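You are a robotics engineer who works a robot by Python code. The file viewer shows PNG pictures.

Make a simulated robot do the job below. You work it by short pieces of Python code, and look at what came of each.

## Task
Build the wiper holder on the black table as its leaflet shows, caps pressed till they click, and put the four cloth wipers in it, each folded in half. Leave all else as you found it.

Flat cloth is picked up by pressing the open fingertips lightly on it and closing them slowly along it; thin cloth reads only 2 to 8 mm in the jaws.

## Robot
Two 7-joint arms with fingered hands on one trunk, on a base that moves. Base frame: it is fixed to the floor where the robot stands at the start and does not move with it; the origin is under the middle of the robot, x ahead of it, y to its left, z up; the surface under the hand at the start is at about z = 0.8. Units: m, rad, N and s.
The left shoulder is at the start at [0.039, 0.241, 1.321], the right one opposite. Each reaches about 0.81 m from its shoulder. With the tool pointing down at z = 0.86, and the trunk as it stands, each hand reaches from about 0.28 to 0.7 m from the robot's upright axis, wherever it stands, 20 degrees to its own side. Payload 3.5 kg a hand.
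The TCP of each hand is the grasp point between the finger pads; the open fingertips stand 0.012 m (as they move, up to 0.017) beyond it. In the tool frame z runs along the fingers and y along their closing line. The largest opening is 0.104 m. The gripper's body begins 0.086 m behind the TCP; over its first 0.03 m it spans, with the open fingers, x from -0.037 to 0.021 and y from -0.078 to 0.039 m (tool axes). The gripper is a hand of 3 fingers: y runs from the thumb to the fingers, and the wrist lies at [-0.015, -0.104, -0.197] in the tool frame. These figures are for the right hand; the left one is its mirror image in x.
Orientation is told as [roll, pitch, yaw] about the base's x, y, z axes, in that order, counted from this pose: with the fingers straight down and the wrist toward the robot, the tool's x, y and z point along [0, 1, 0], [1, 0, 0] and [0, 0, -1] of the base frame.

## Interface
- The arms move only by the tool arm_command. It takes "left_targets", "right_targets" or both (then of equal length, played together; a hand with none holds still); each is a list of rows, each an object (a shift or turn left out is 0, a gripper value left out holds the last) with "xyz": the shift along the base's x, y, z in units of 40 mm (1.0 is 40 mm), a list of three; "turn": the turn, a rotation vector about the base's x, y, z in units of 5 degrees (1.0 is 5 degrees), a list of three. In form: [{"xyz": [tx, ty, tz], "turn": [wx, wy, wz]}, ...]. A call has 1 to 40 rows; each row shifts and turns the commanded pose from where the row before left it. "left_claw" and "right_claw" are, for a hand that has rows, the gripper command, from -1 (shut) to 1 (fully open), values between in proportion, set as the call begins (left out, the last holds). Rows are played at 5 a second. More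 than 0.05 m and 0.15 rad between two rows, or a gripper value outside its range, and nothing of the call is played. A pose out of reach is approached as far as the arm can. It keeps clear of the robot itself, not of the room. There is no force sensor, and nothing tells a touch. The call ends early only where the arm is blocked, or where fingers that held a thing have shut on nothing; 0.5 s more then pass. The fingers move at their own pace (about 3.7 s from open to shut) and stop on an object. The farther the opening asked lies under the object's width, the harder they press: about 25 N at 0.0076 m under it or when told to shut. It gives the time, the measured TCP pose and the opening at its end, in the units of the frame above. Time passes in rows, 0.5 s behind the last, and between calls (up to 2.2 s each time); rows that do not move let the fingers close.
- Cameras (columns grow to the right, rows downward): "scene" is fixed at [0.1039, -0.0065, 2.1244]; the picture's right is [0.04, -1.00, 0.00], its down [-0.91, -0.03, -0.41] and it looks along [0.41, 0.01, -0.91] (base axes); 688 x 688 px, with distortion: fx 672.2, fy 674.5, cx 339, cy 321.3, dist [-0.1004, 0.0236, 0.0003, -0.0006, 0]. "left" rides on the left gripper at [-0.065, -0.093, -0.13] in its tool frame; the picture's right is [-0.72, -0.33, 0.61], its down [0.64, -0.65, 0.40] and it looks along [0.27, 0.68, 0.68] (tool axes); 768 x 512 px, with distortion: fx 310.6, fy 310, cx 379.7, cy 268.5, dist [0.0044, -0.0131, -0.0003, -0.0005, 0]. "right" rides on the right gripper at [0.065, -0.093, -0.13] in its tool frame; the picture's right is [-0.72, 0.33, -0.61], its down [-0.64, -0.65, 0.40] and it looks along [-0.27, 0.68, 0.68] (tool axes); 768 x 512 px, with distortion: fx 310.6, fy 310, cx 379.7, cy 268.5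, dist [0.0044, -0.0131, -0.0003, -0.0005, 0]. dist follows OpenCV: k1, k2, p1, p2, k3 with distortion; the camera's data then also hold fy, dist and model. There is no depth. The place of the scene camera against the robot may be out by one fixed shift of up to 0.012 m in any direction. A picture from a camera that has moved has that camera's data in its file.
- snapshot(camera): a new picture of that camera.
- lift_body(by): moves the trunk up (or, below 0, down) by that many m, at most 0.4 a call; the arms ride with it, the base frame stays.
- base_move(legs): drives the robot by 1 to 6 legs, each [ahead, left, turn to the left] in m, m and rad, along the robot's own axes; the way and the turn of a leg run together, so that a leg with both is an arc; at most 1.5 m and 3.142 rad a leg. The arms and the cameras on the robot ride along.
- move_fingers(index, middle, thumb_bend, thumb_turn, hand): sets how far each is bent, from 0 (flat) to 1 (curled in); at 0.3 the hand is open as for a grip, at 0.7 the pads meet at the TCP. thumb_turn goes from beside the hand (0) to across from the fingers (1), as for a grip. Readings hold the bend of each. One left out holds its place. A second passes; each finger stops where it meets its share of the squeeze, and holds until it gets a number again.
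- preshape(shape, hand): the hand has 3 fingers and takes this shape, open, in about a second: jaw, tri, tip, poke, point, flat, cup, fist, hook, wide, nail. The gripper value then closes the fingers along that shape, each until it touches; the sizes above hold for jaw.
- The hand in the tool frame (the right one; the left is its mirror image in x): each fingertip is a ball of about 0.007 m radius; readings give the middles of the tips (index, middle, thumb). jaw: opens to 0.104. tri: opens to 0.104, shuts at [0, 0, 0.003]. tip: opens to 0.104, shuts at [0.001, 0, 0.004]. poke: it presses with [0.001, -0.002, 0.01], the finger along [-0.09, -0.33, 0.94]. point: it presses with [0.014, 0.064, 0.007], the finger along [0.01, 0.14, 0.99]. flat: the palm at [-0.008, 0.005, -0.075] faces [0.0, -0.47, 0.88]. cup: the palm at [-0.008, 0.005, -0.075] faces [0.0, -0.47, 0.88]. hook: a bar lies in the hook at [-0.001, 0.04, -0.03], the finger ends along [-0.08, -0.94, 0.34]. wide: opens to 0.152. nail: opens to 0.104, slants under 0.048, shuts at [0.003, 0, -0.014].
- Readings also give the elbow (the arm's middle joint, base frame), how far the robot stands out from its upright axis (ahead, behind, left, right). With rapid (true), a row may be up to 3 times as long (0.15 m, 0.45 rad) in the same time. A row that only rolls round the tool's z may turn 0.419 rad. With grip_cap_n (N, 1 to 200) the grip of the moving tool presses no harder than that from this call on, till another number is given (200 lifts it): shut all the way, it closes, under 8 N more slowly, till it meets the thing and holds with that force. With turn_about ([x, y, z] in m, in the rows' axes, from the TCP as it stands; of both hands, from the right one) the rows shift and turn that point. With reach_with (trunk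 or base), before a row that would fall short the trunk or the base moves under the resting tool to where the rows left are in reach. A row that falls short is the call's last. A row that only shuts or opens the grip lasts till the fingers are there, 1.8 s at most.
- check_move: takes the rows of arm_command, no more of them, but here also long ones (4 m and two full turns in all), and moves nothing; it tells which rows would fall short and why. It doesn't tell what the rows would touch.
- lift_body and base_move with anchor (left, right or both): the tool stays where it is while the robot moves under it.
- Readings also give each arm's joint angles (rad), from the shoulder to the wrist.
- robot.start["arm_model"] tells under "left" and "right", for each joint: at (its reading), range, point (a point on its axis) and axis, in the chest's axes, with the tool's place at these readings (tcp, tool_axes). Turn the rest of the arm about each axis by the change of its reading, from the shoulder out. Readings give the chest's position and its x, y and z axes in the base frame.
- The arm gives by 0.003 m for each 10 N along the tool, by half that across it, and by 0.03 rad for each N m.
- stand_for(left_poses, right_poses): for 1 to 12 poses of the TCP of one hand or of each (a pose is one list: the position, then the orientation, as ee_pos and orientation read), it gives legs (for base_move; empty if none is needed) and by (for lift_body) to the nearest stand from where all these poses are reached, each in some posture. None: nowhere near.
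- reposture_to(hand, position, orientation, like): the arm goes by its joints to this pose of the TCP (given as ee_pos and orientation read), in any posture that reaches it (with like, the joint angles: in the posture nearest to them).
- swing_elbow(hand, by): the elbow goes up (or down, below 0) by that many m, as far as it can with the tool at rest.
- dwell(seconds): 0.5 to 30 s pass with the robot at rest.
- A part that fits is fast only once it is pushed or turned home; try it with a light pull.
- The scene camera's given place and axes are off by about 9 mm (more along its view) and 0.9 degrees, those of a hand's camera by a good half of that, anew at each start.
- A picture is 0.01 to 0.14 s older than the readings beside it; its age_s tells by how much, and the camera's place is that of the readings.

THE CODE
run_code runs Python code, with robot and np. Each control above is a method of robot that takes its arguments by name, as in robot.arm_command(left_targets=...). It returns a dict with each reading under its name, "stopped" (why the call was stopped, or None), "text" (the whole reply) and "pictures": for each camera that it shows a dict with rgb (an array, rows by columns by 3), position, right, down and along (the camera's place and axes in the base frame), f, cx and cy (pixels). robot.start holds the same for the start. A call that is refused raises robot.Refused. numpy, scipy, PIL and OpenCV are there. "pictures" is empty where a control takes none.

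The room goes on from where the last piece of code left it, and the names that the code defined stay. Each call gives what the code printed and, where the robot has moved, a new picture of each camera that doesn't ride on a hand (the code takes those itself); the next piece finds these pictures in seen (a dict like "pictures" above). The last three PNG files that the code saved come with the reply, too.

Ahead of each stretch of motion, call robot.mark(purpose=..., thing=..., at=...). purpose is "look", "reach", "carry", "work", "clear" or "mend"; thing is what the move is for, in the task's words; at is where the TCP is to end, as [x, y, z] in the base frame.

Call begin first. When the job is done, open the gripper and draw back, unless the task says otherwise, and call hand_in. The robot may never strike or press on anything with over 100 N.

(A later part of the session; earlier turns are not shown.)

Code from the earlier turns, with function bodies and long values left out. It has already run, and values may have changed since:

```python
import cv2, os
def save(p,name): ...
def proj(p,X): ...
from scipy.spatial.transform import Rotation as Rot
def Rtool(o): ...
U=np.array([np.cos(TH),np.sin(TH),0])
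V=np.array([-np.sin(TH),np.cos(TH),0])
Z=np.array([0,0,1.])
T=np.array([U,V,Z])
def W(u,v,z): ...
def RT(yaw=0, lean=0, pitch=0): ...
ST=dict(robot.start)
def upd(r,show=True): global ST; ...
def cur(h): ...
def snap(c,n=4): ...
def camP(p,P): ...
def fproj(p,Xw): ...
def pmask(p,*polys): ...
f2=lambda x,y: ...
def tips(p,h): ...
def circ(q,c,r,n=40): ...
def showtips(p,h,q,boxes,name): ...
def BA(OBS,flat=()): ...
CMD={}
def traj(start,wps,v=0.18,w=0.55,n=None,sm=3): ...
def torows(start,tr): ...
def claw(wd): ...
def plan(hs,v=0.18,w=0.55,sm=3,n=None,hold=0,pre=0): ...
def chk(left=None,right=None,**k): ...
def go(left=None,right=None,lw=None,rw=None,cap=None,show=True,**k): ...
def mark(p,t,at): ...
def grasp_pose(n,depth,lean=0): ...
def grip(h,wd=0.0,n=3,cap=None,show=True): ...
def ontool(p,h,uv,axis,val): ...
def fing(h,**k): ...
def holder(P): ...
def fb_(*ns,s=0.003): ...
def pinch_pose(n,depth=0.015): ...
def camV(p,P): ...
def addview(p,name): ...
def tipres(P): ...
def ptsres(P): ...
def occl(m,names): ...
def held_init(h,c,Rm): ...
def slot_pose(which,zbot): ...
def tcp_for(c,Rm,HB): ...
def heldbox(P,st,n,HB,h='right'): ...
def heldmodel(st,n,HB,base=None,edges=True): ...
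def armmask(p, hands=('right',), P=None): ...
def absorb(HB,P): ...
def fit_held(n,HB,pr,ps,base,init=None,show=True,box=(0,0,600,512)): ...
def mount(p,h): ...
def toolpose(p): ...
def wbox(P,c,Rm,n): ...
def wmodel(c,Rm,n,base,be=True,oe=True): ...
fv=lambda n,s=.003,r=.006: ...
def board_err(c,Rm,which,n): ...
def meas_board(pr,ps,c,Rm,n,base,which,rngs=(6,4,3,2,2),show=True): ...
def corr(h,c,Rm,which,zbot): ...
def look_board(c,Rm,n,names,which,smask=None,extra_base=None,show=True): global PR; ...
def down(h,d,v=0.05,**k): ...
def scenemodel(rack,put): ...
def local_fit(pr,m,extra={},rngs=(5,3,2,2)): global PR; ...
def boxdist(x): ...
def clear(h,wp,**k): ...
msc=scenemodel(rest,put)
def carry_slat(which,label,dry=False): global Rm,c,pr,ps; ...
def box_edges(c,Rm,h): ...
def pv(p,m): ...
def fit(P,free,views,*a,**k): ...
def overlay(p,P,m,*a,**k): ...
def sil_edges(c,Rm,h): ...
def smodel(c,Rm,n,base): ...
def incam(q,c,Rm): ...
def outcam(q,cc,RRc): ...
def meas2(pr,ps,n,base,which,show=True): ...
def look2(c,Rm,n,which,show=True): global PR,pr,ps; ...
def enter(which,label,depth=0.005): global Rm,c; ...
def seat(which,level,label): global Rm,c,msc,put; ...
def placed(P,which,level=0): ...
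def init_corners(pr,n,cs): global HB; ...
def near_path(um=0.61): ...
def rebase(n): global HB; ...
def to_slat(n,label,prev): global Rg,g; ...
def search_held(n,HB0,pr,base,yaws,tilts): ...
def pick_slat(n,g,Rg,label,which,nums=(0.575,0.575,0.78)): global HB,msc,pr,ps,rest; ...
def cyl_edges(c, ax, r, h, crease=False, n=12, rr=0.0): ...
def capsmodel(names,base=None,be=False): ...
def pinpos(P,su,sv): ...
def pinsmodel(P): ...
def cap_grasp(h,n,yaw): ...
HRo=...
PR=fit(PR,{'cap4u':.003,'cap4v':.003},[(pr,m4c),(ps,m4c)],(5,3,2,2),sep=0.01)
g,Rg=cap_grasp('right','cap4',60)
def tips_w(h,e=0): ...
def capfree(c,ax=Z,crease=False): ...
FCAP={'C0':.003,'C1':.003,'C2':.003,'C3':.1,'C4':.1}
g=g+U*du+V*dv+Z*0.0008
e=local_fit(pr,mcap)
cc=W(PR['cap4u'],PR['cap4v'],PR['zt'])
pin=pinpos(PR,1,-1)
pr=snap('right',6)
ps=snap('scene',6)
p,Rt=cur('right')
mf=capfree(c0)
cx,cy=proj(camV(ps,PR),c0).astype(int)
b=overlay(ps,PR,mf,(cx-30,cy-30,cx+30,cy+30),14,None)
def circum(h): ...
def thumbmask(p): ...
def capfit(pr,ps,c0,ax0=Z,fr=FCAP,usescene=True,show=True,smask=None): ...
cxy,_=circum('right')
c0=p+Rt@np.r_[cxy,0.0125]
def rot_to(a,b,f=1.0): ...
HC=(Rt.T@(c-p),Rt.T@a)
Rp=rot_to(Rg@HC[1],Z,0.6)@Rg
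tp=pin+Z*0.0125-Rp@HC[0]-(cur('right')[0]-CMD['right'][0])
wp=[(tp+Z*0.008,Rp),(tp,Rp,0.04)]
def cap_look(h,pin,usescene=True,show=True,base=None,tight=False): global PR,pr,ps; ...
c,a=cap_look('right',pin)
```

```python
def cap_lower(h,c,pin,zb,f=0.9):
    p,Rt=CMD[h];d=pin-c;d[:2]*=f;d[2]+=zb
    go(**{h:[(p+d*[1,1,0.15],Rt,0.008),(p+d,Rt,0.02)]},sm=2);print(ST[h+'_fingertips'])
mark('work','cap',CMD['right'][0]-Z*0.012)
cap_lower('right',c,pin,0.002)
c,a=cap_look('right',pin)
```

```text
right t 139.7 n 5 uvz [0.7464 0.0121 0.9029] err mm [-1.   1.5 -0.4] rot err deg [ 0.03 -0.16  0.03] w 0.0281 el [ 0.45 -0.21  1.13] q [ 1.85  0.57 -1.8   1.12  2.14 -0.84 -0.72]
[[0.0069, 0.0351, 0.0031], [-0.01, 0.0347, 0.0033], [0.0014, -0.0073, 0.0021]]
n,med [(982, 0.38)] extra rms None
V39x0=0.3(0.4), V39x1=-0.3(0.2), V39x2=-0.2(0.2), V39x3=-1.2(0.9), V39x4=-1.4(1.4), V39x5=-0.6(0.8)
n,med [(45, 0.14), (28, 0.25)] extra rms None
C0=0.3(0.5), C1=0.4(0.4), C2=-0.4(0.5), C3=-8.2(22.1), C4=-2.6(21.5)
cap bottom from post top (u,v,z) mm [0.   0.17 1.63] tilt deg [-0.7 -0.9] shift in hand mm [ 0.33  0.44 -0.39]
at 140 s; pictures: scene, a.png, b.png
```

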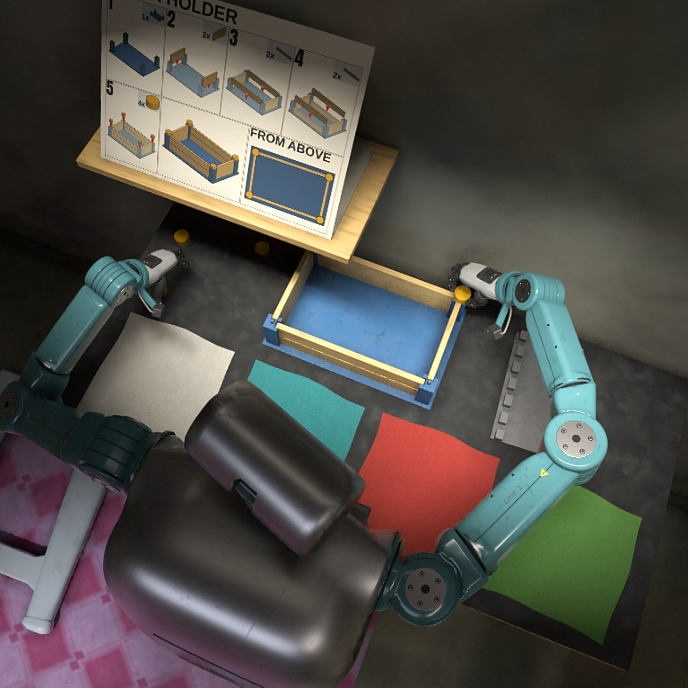

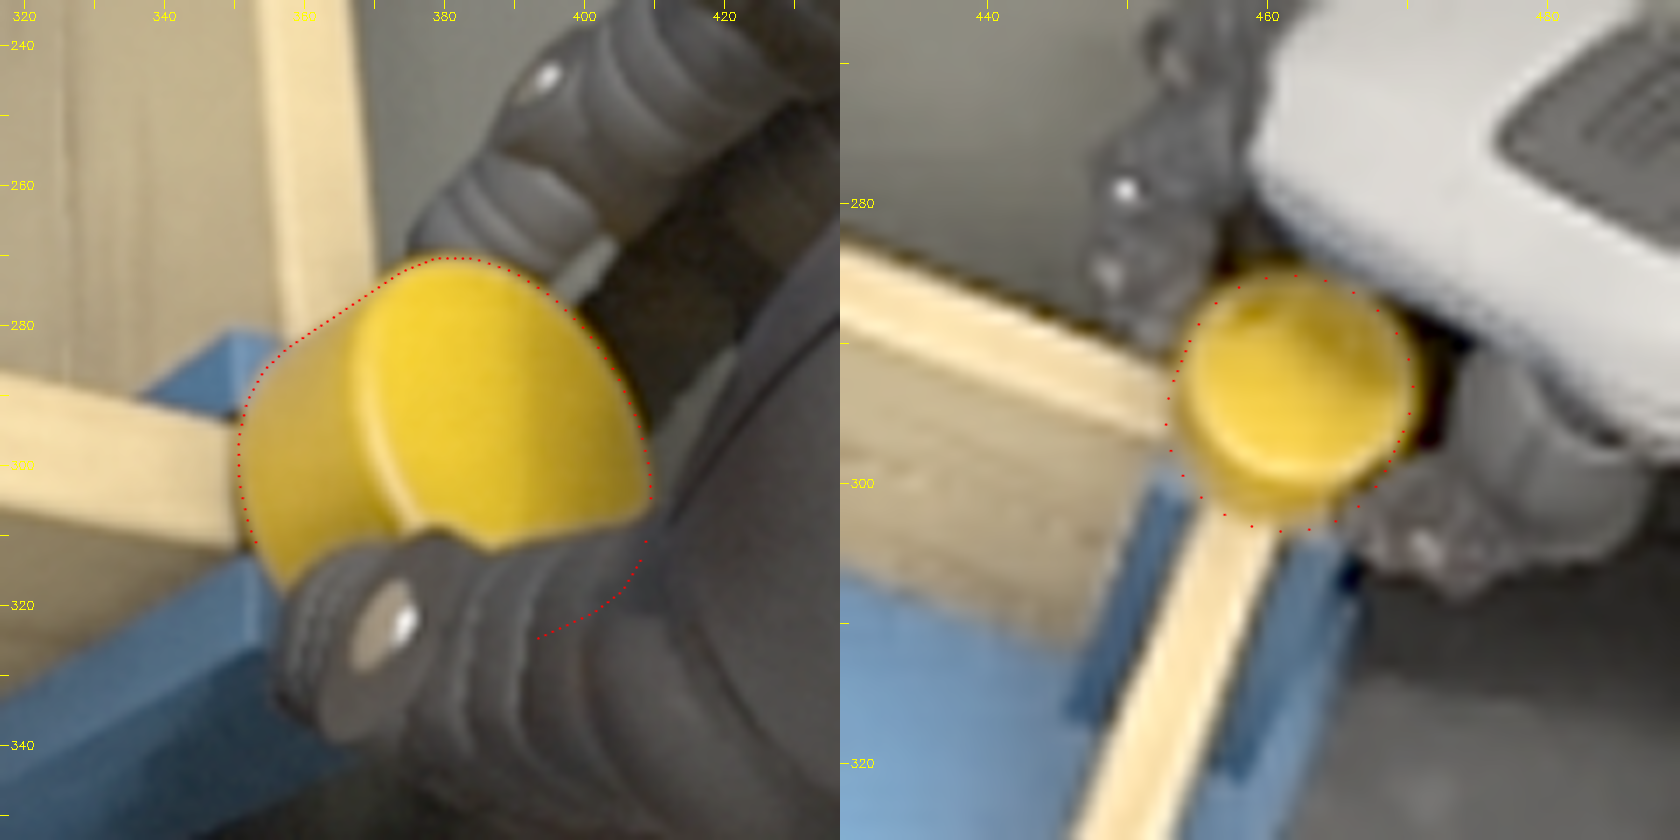

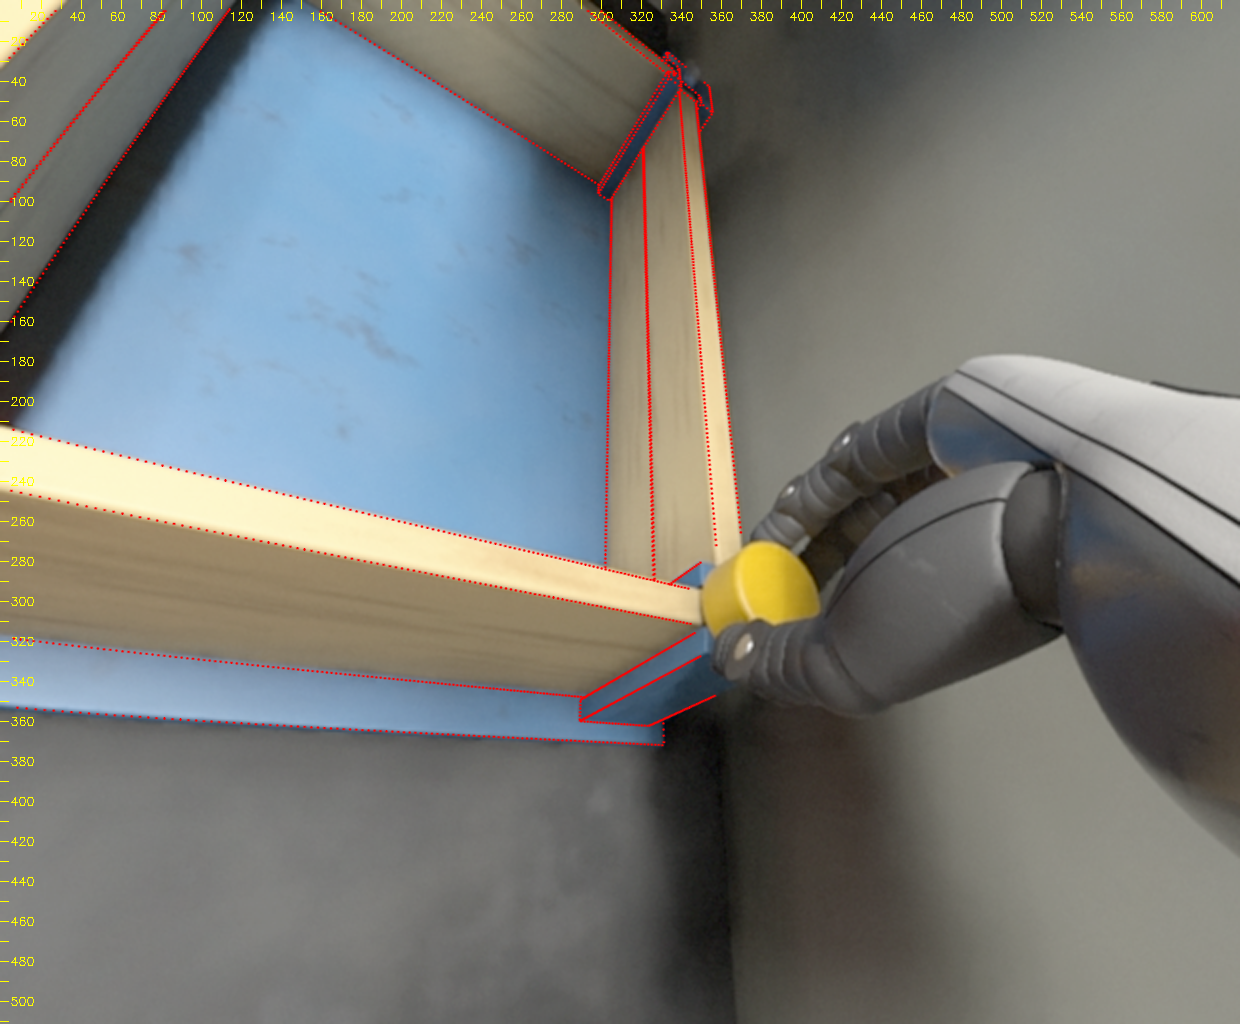

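```python
p_free=CMD['right'][0].copy();Rp=CMD['right'][1]
go(right=[(p_free-Z*0.009,Rp,0.012)],sm=2);print(ST['right_fingertips'],ST['right_bend'])
c,a=cap_look('right',pin)
```

```text
right t 141.0 n 5 uvz [0.7465 0.0121 0.8994] err mm [-0.9  1.4  5.1] rot err deg [ 0.38 -0.36  0.03] w 0.0264 el [ 0.45 -0.21  1.13] q [ 1.83  0.57 -1.79  1.12  2.14 -0.84 -0.73]
[[0.0069, 0.0351, 0.0031], [-0.0104, 0.033, 0.0037], [0.0026, -0.0065, 0.0021]] [0.49, 0.5, 0.7, 1.0]
n,med [(973, 0.39)] extra rms None
V40x0=0.2(0.4), V40x1=-0.3(0.2), V40x2=-0.8(0.2), V40x3=-0.7(0.9), V40x4=-1.8(1.4), V40x5=-0.4(0.8)
n,med [(43, 0.17), (28, 0.27)] extra rms None
C0=0.6(0.5), C1=0.7(0.5), C2=2.8(0.5), C3=-58.0(30.9), C4=-20.0(25.2)
cap bottom from post top (u,v,z) mm [0.46 0.45 0.84] tilt deg [-3.8 -2.3] shift in hand mm [0.64 0.65 2.75]
at 141 s; pictures: scene, a.png, b.png
```

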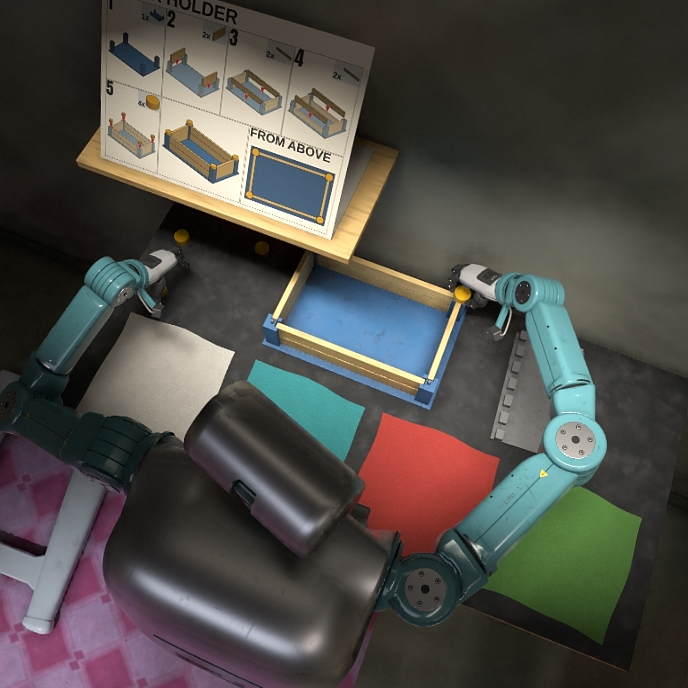

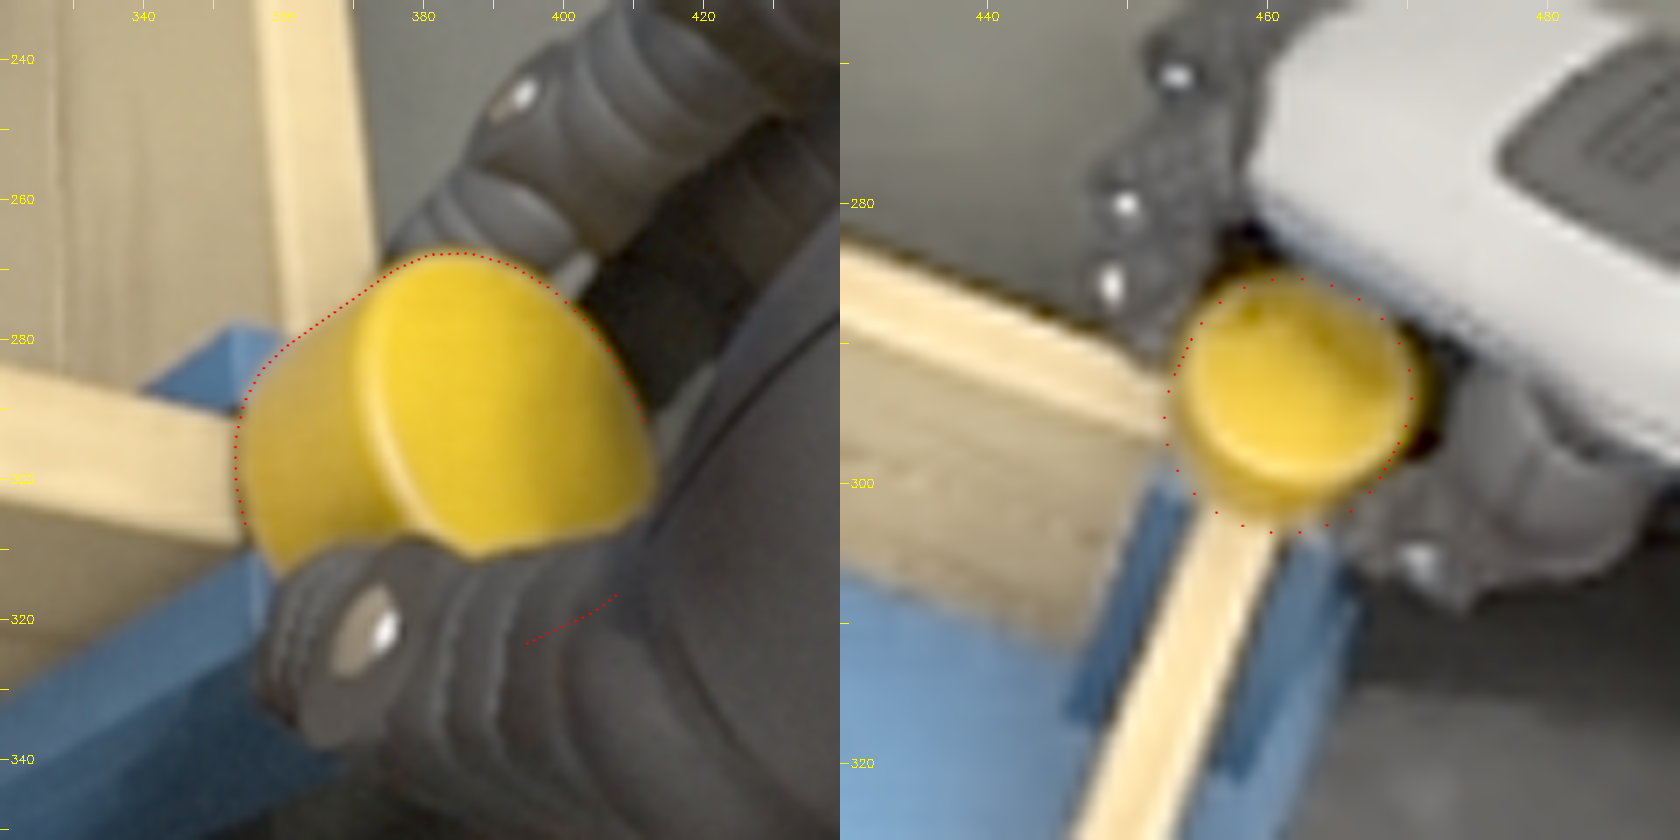

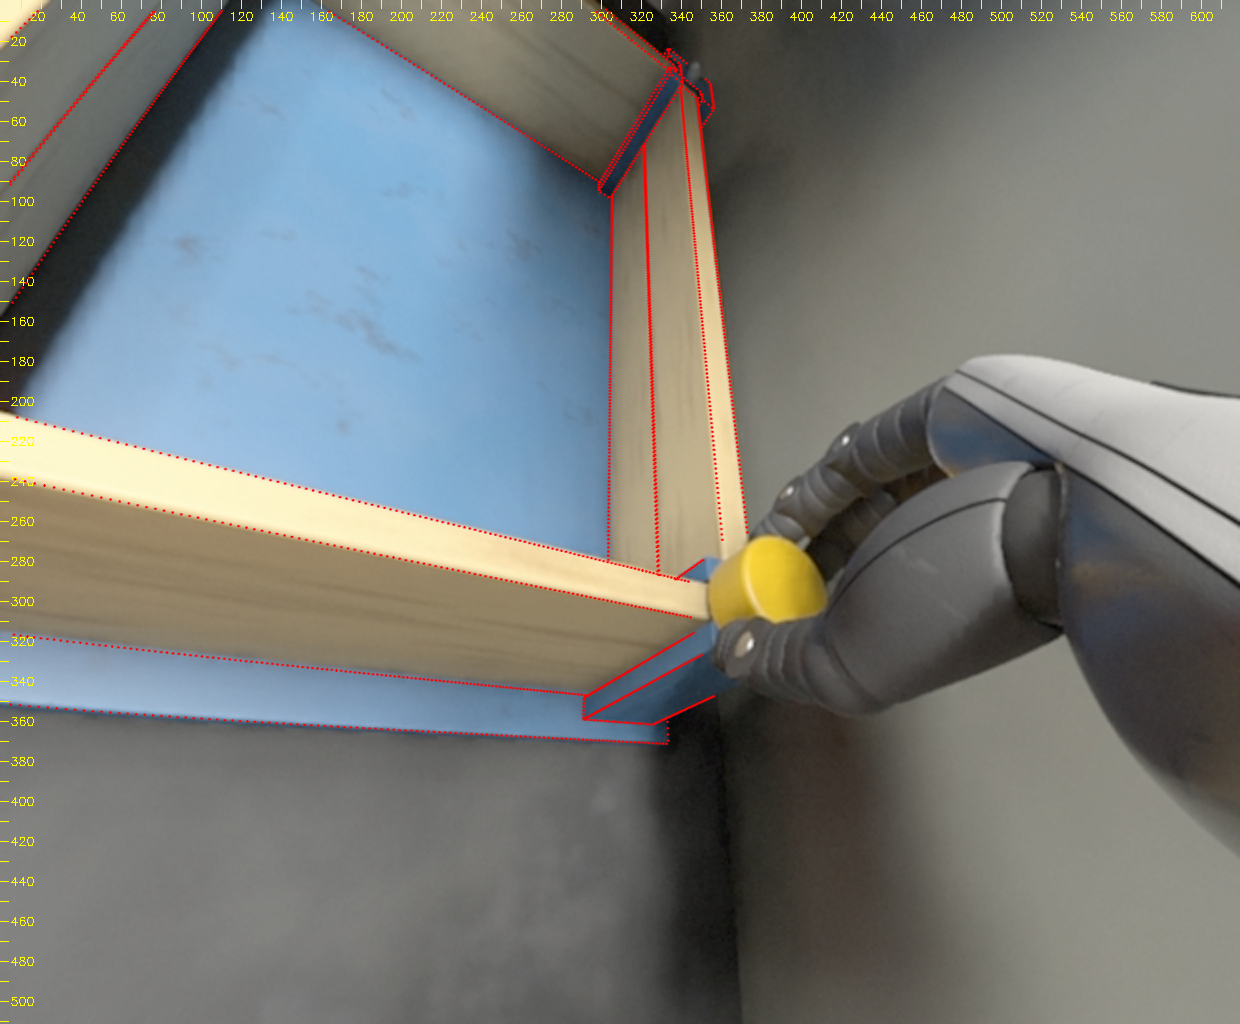

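```python
go(right=[(CMD['right'][0]+Z*0.0085,Rp,0.015)],sm=2);print(ST['right_fingertips'],ST['right_bend'])
c,a=cap_look('right',pin)
```

```text
right t 142.3 n 4 uvz [0.7461 0.0116 0.9016] err mm [-1.3  1.  -1.2] rot err deg [0.02 0.04 0.04] w 0.0267 el [ 0.45 -0.21  1.13] q [ 1.84  0.57 -1.79  1.12  2.14 -0.85 -0.72]
[[0.0069, 0.0351, 0.0031], [-0.0104, 0.033, 0.0037], [0.0005, -0.0062, 0.0021]] [0.48, 0.5, 0.7, 1.0]
n,med [(973, 0.37)] extra rms None
V41x0=0.4(0.4), V41x1=-0.2(0.2), V41x2=-1.3(0.2), V41x3=-0.8(0.9), V41x4=-1.6(1.4), V41x5=-0.3(0.8)
n,med [(40, 0.14), (28, 0.28)] extra rms None
C0=0.2(0.5), C1=0.4(0.4), C2=2.6(0.5), C3=-7.2(21.2), C4=-7.1(20.9)
cap bottom from post top (u,v,z) mm [-0.34 -0.14  2.18] tilt deg [-0.5 -1.2] shift in hand mm [0.2  0.44 2.57]
at 142 s; pictures: scene, a.png, b.png
```

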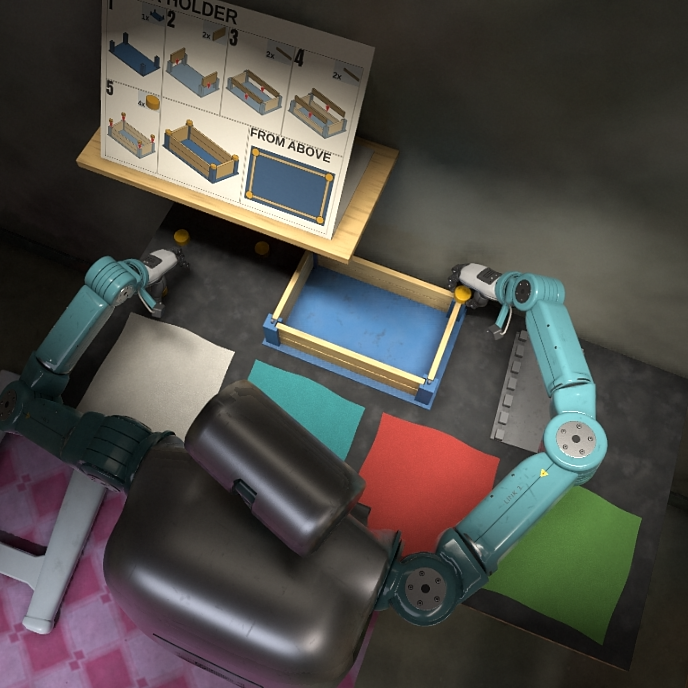

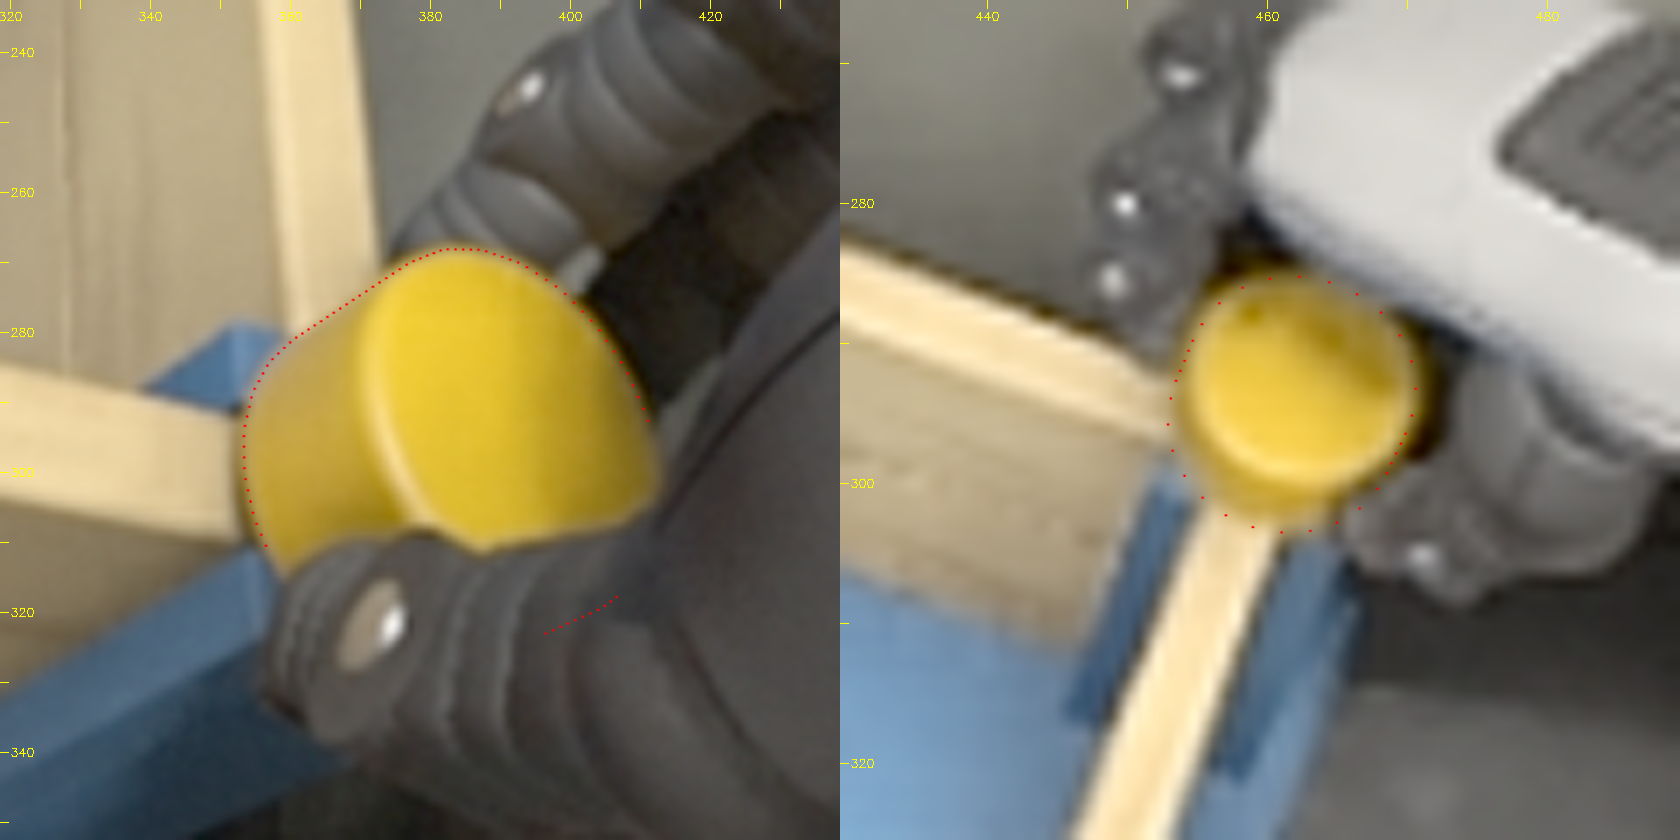

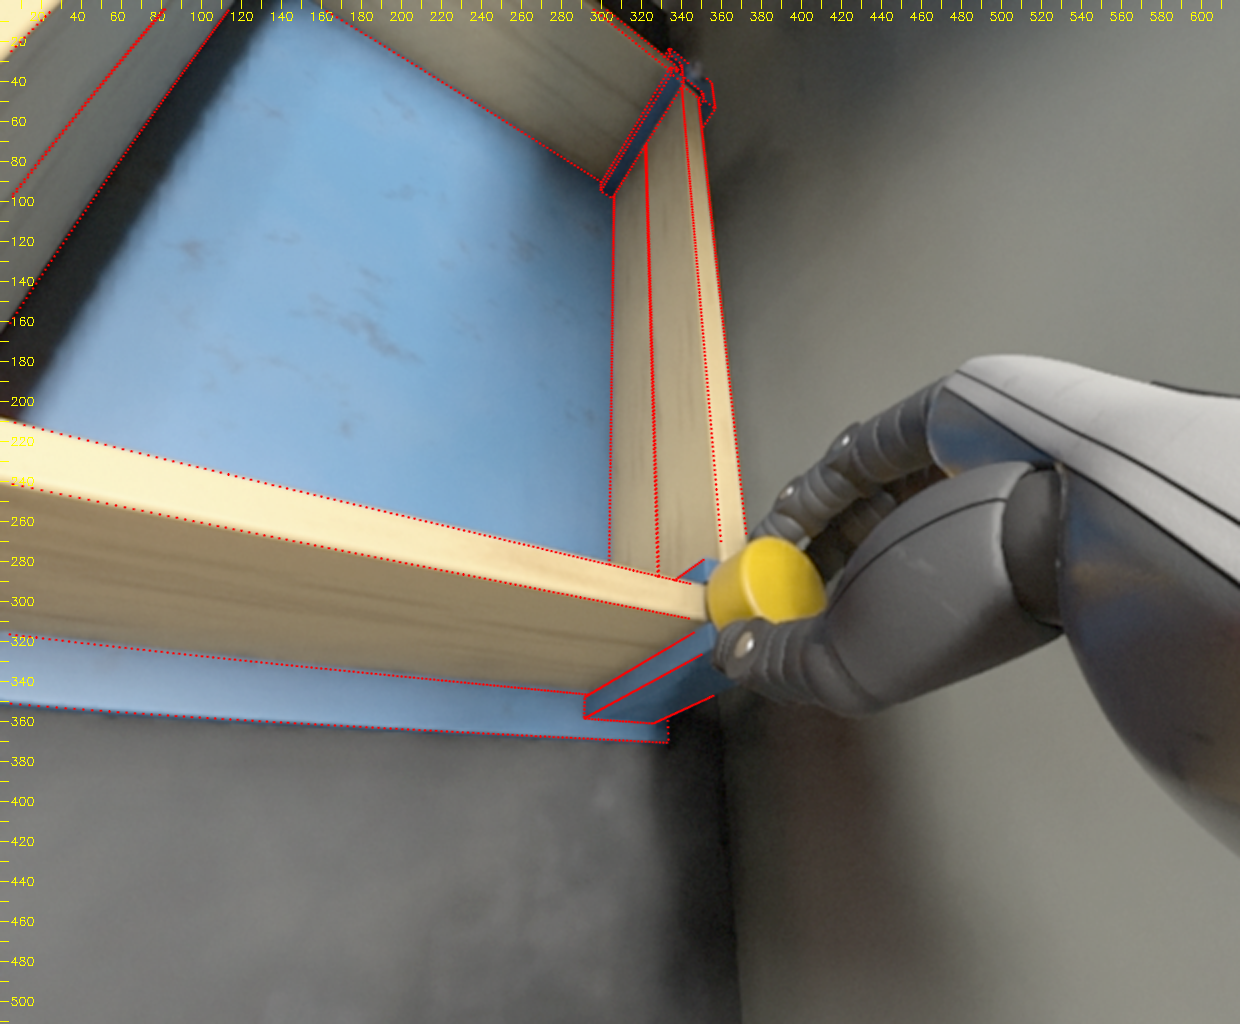

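```python
pr_prev,ps_prev=pr,ps
go(right=[(CMD['right'][0]+Z*0.003,Rp,0.015)],sm=2);print(ST['right_fingertips'],ST['right_bend'])
c,a=cap_look('right',pin)
P=fit(PR,{'hu':.003,'hv':.003,'hz':.003,'hyaw':.01},[({**ps,'mask':armmask(ps)},lambda P:holder(P))],(2,2))
```

```text
right t 143.0 n 3 uvz [0.746  0.0117 0.9052] err mm [-1.4  1.  -0.6] rot err deg [0.02 0.04 0.04] w 0.0267 el [ 0.45 -0.21  1.13] q [ 1.85  0.58 -1.79  1.12  2.14 -0.85 -0.72]
[[0.0069, 0.0351, 0.0031], [-0.0104, 0.033, 0.0037], [0.0005, -0.0062, 0.0021]] [0.48, 0.5, 0.7, 1.0]
n,med [(982, 0.37)] extra rms None
V42x0=0.3(0.4), V42x1=-0.2(0.2), V42x2=-1.9(0.2), V42x3=-0.8(0.9), V42x4=-1.5(1.4), V42x5=-0.5(0.8)
n,med [(41, 0.1), (29, 0.27)] extra rms None
C0=0.3(0.5), C1=0.3(0.4), C2=2.6(0.5), C3=-17.4(20.8), C4=-7.2(20.6)
cap bottom from post top (u,v,z) mm [-0.47 -0.26  5.31] tilt deg [-1.1 -1.2] shift in hand mm [0.27 0.31 2.65]
n,med [(226, 0.16)] extra rms None
hu=654.9(0.6), hv=189.9(0.3), hz=805.7(1.5), hyaw=0.9(1.5)
at 143 s; pictures: scene, a.png, b.png
```

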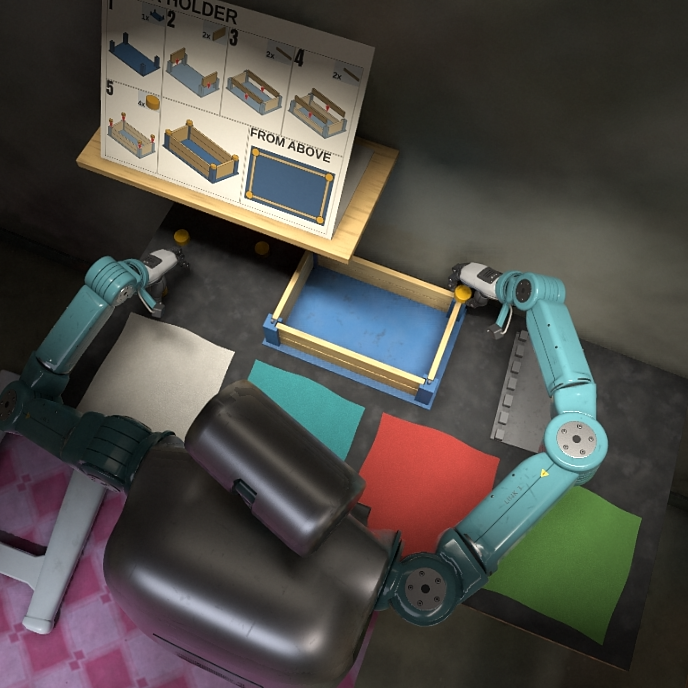

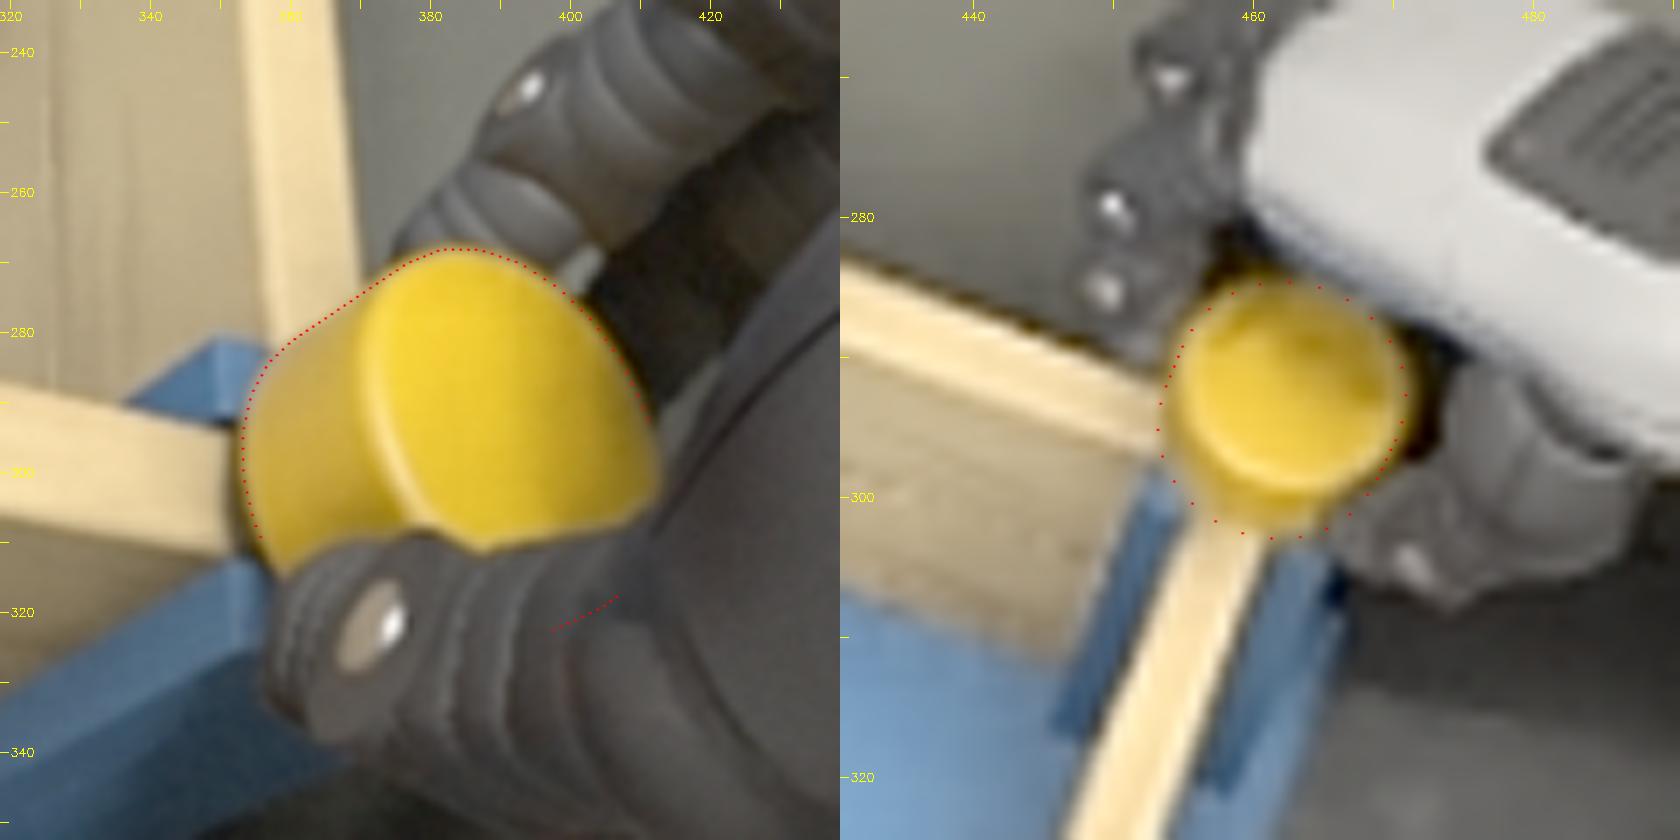

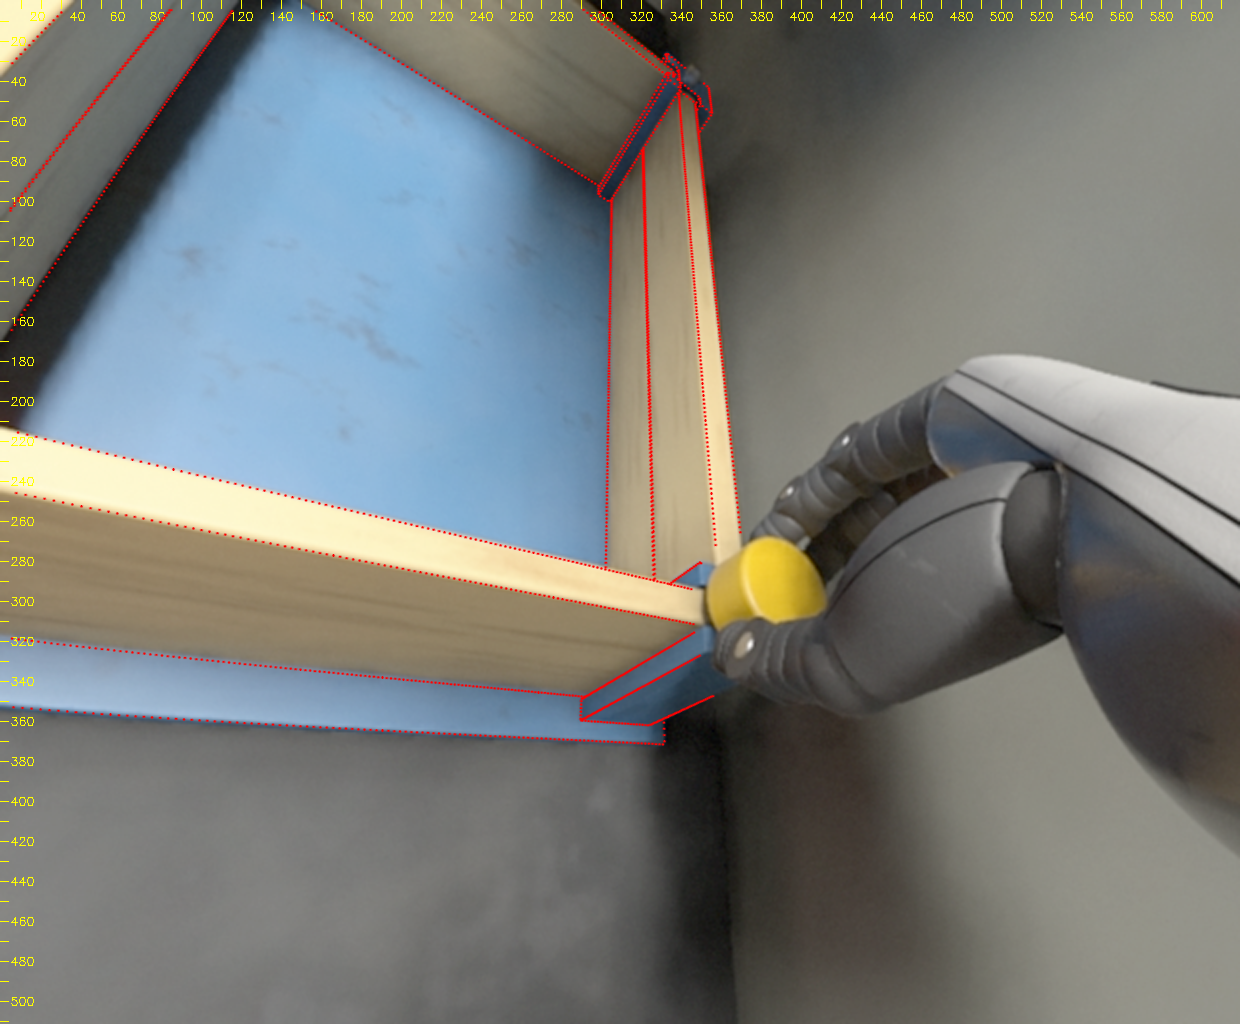

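```python
pr=snap('right',6);ps=snap('scene',6)
from PIL import Image
Image.fromarray(ps['rgb'].astype(np.uint8)).resize((1032,1032),Image.LANCZOS).save('a.png')
Image.fromarray(pr['rgb'].astype(np.uint8)).resize((1152,768),Image.LANCZOS).save('b.png')
```

```text
at 143 s; pictures: a.png, b.png
```

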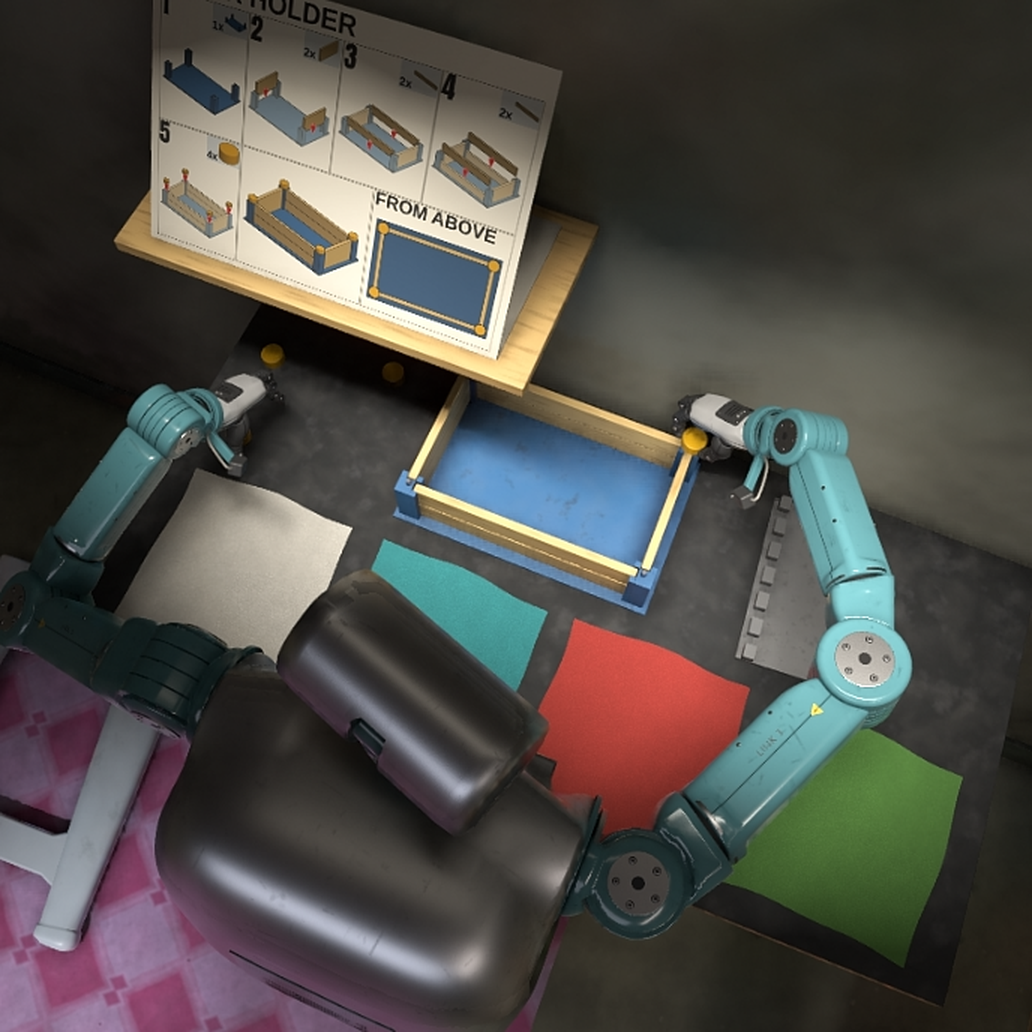

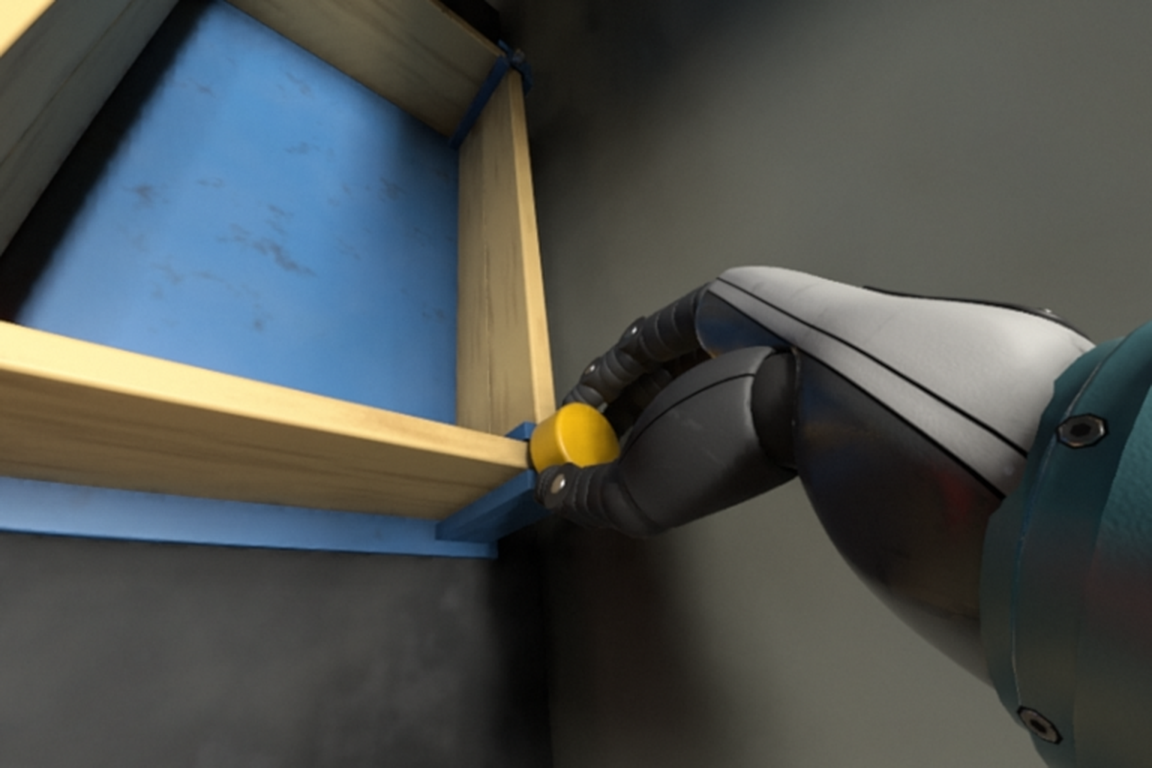

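```python
h='right'
p,Rt=CMD[h];print('CMD',T@p,'cur',T@cur(h)[0],'pin',T@pin)
mark('work','cap',p-Z*0.004)
go(right=[(p-Z*0.0040,Rt)],v=0.02,sm=2)
fing(h,index=.43,middle=.43,thumb_bend=.665)
Rpk=RT(60,0,10)
tipP=np.array([0.001,-0.002,0.01])
captop=pin+Z*(0.017+0.0013)
pk=captop-Rpk@tipP
p,Rt=CMD[h]
mark('reach','cap',pk+Z*0.008)
go(right=[(p+Z*0.016,Rt),(pk+Z*0.008,Rpk)],v=0.06,sm=2)
r=upd(robot.preshape(shape='poke',hand='right'),False);print(ST['right_fingertips'],ST['right_bend'])
pr=snap('right',6);ps=snap('scene',6)
Image.fromarray(ps['rgb'].astype(np.uint8)[230:360,400:560]).resize((960,780),Image.LANCZOS).save('a.png')
Image.fromarray(pr['rgb'].astype(np.uint8)[180:400,260:520]).resize((1040,880),Image.LANCZOS).save('b.png')
print(tips_w(h)@T.T)
```

```text
CMD [0.7474 0.0106 0.9058] cur [0.746  0.0117 0.9052] pin [0.7554 0.0247 0.8873]
right t 144.1 n 3 uvz [0.7466 0.0119 0.9011] err mm [-0.8  1.2 -0.7] rot err deg [0.02 0.04 0.04] w 0.0267 el [ 0.45 -0.21  1.13] q [ 1.84  0.57 -1.78  1.11  2.14 -0.85 -0.72]
right t 145.1 bend [0.43, 0.42, 0.65, 1.0] tips [[0.0066, 0.0424, 0.0044], [-0.0106, 0.0426, 0.0045], [-0.0022, -0.0129, 0.0026]] w 0.0413 uvz [0.7467 0.0118 0.9012] None
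right t 146.3 n 4 uvz [0.7555 0.0253 0.9235] err mm [-0.9  0.9 -0.3] rot err deg [0.14 0.18 0.11] w 0.0413 el [ 0.44 -0.21  1.13] q [ 1.82  0.59 -1.73  1.12  2.22 -0.8  -0.79]
[[0.0009, 0.0042, 0.0035], [-0.0095, -0.0043, -0.0442], [0.0116, 0.0012, -0.0368]] [0.68, 0.91, 1.0, 0.91]
[[0.757  0.0297 0.9207]
 [0.7578 0.0101 0.9662]
 [0.7429 0.0265 0.9599]]
at 148 s; pictures: scene, a.png, b.png
```

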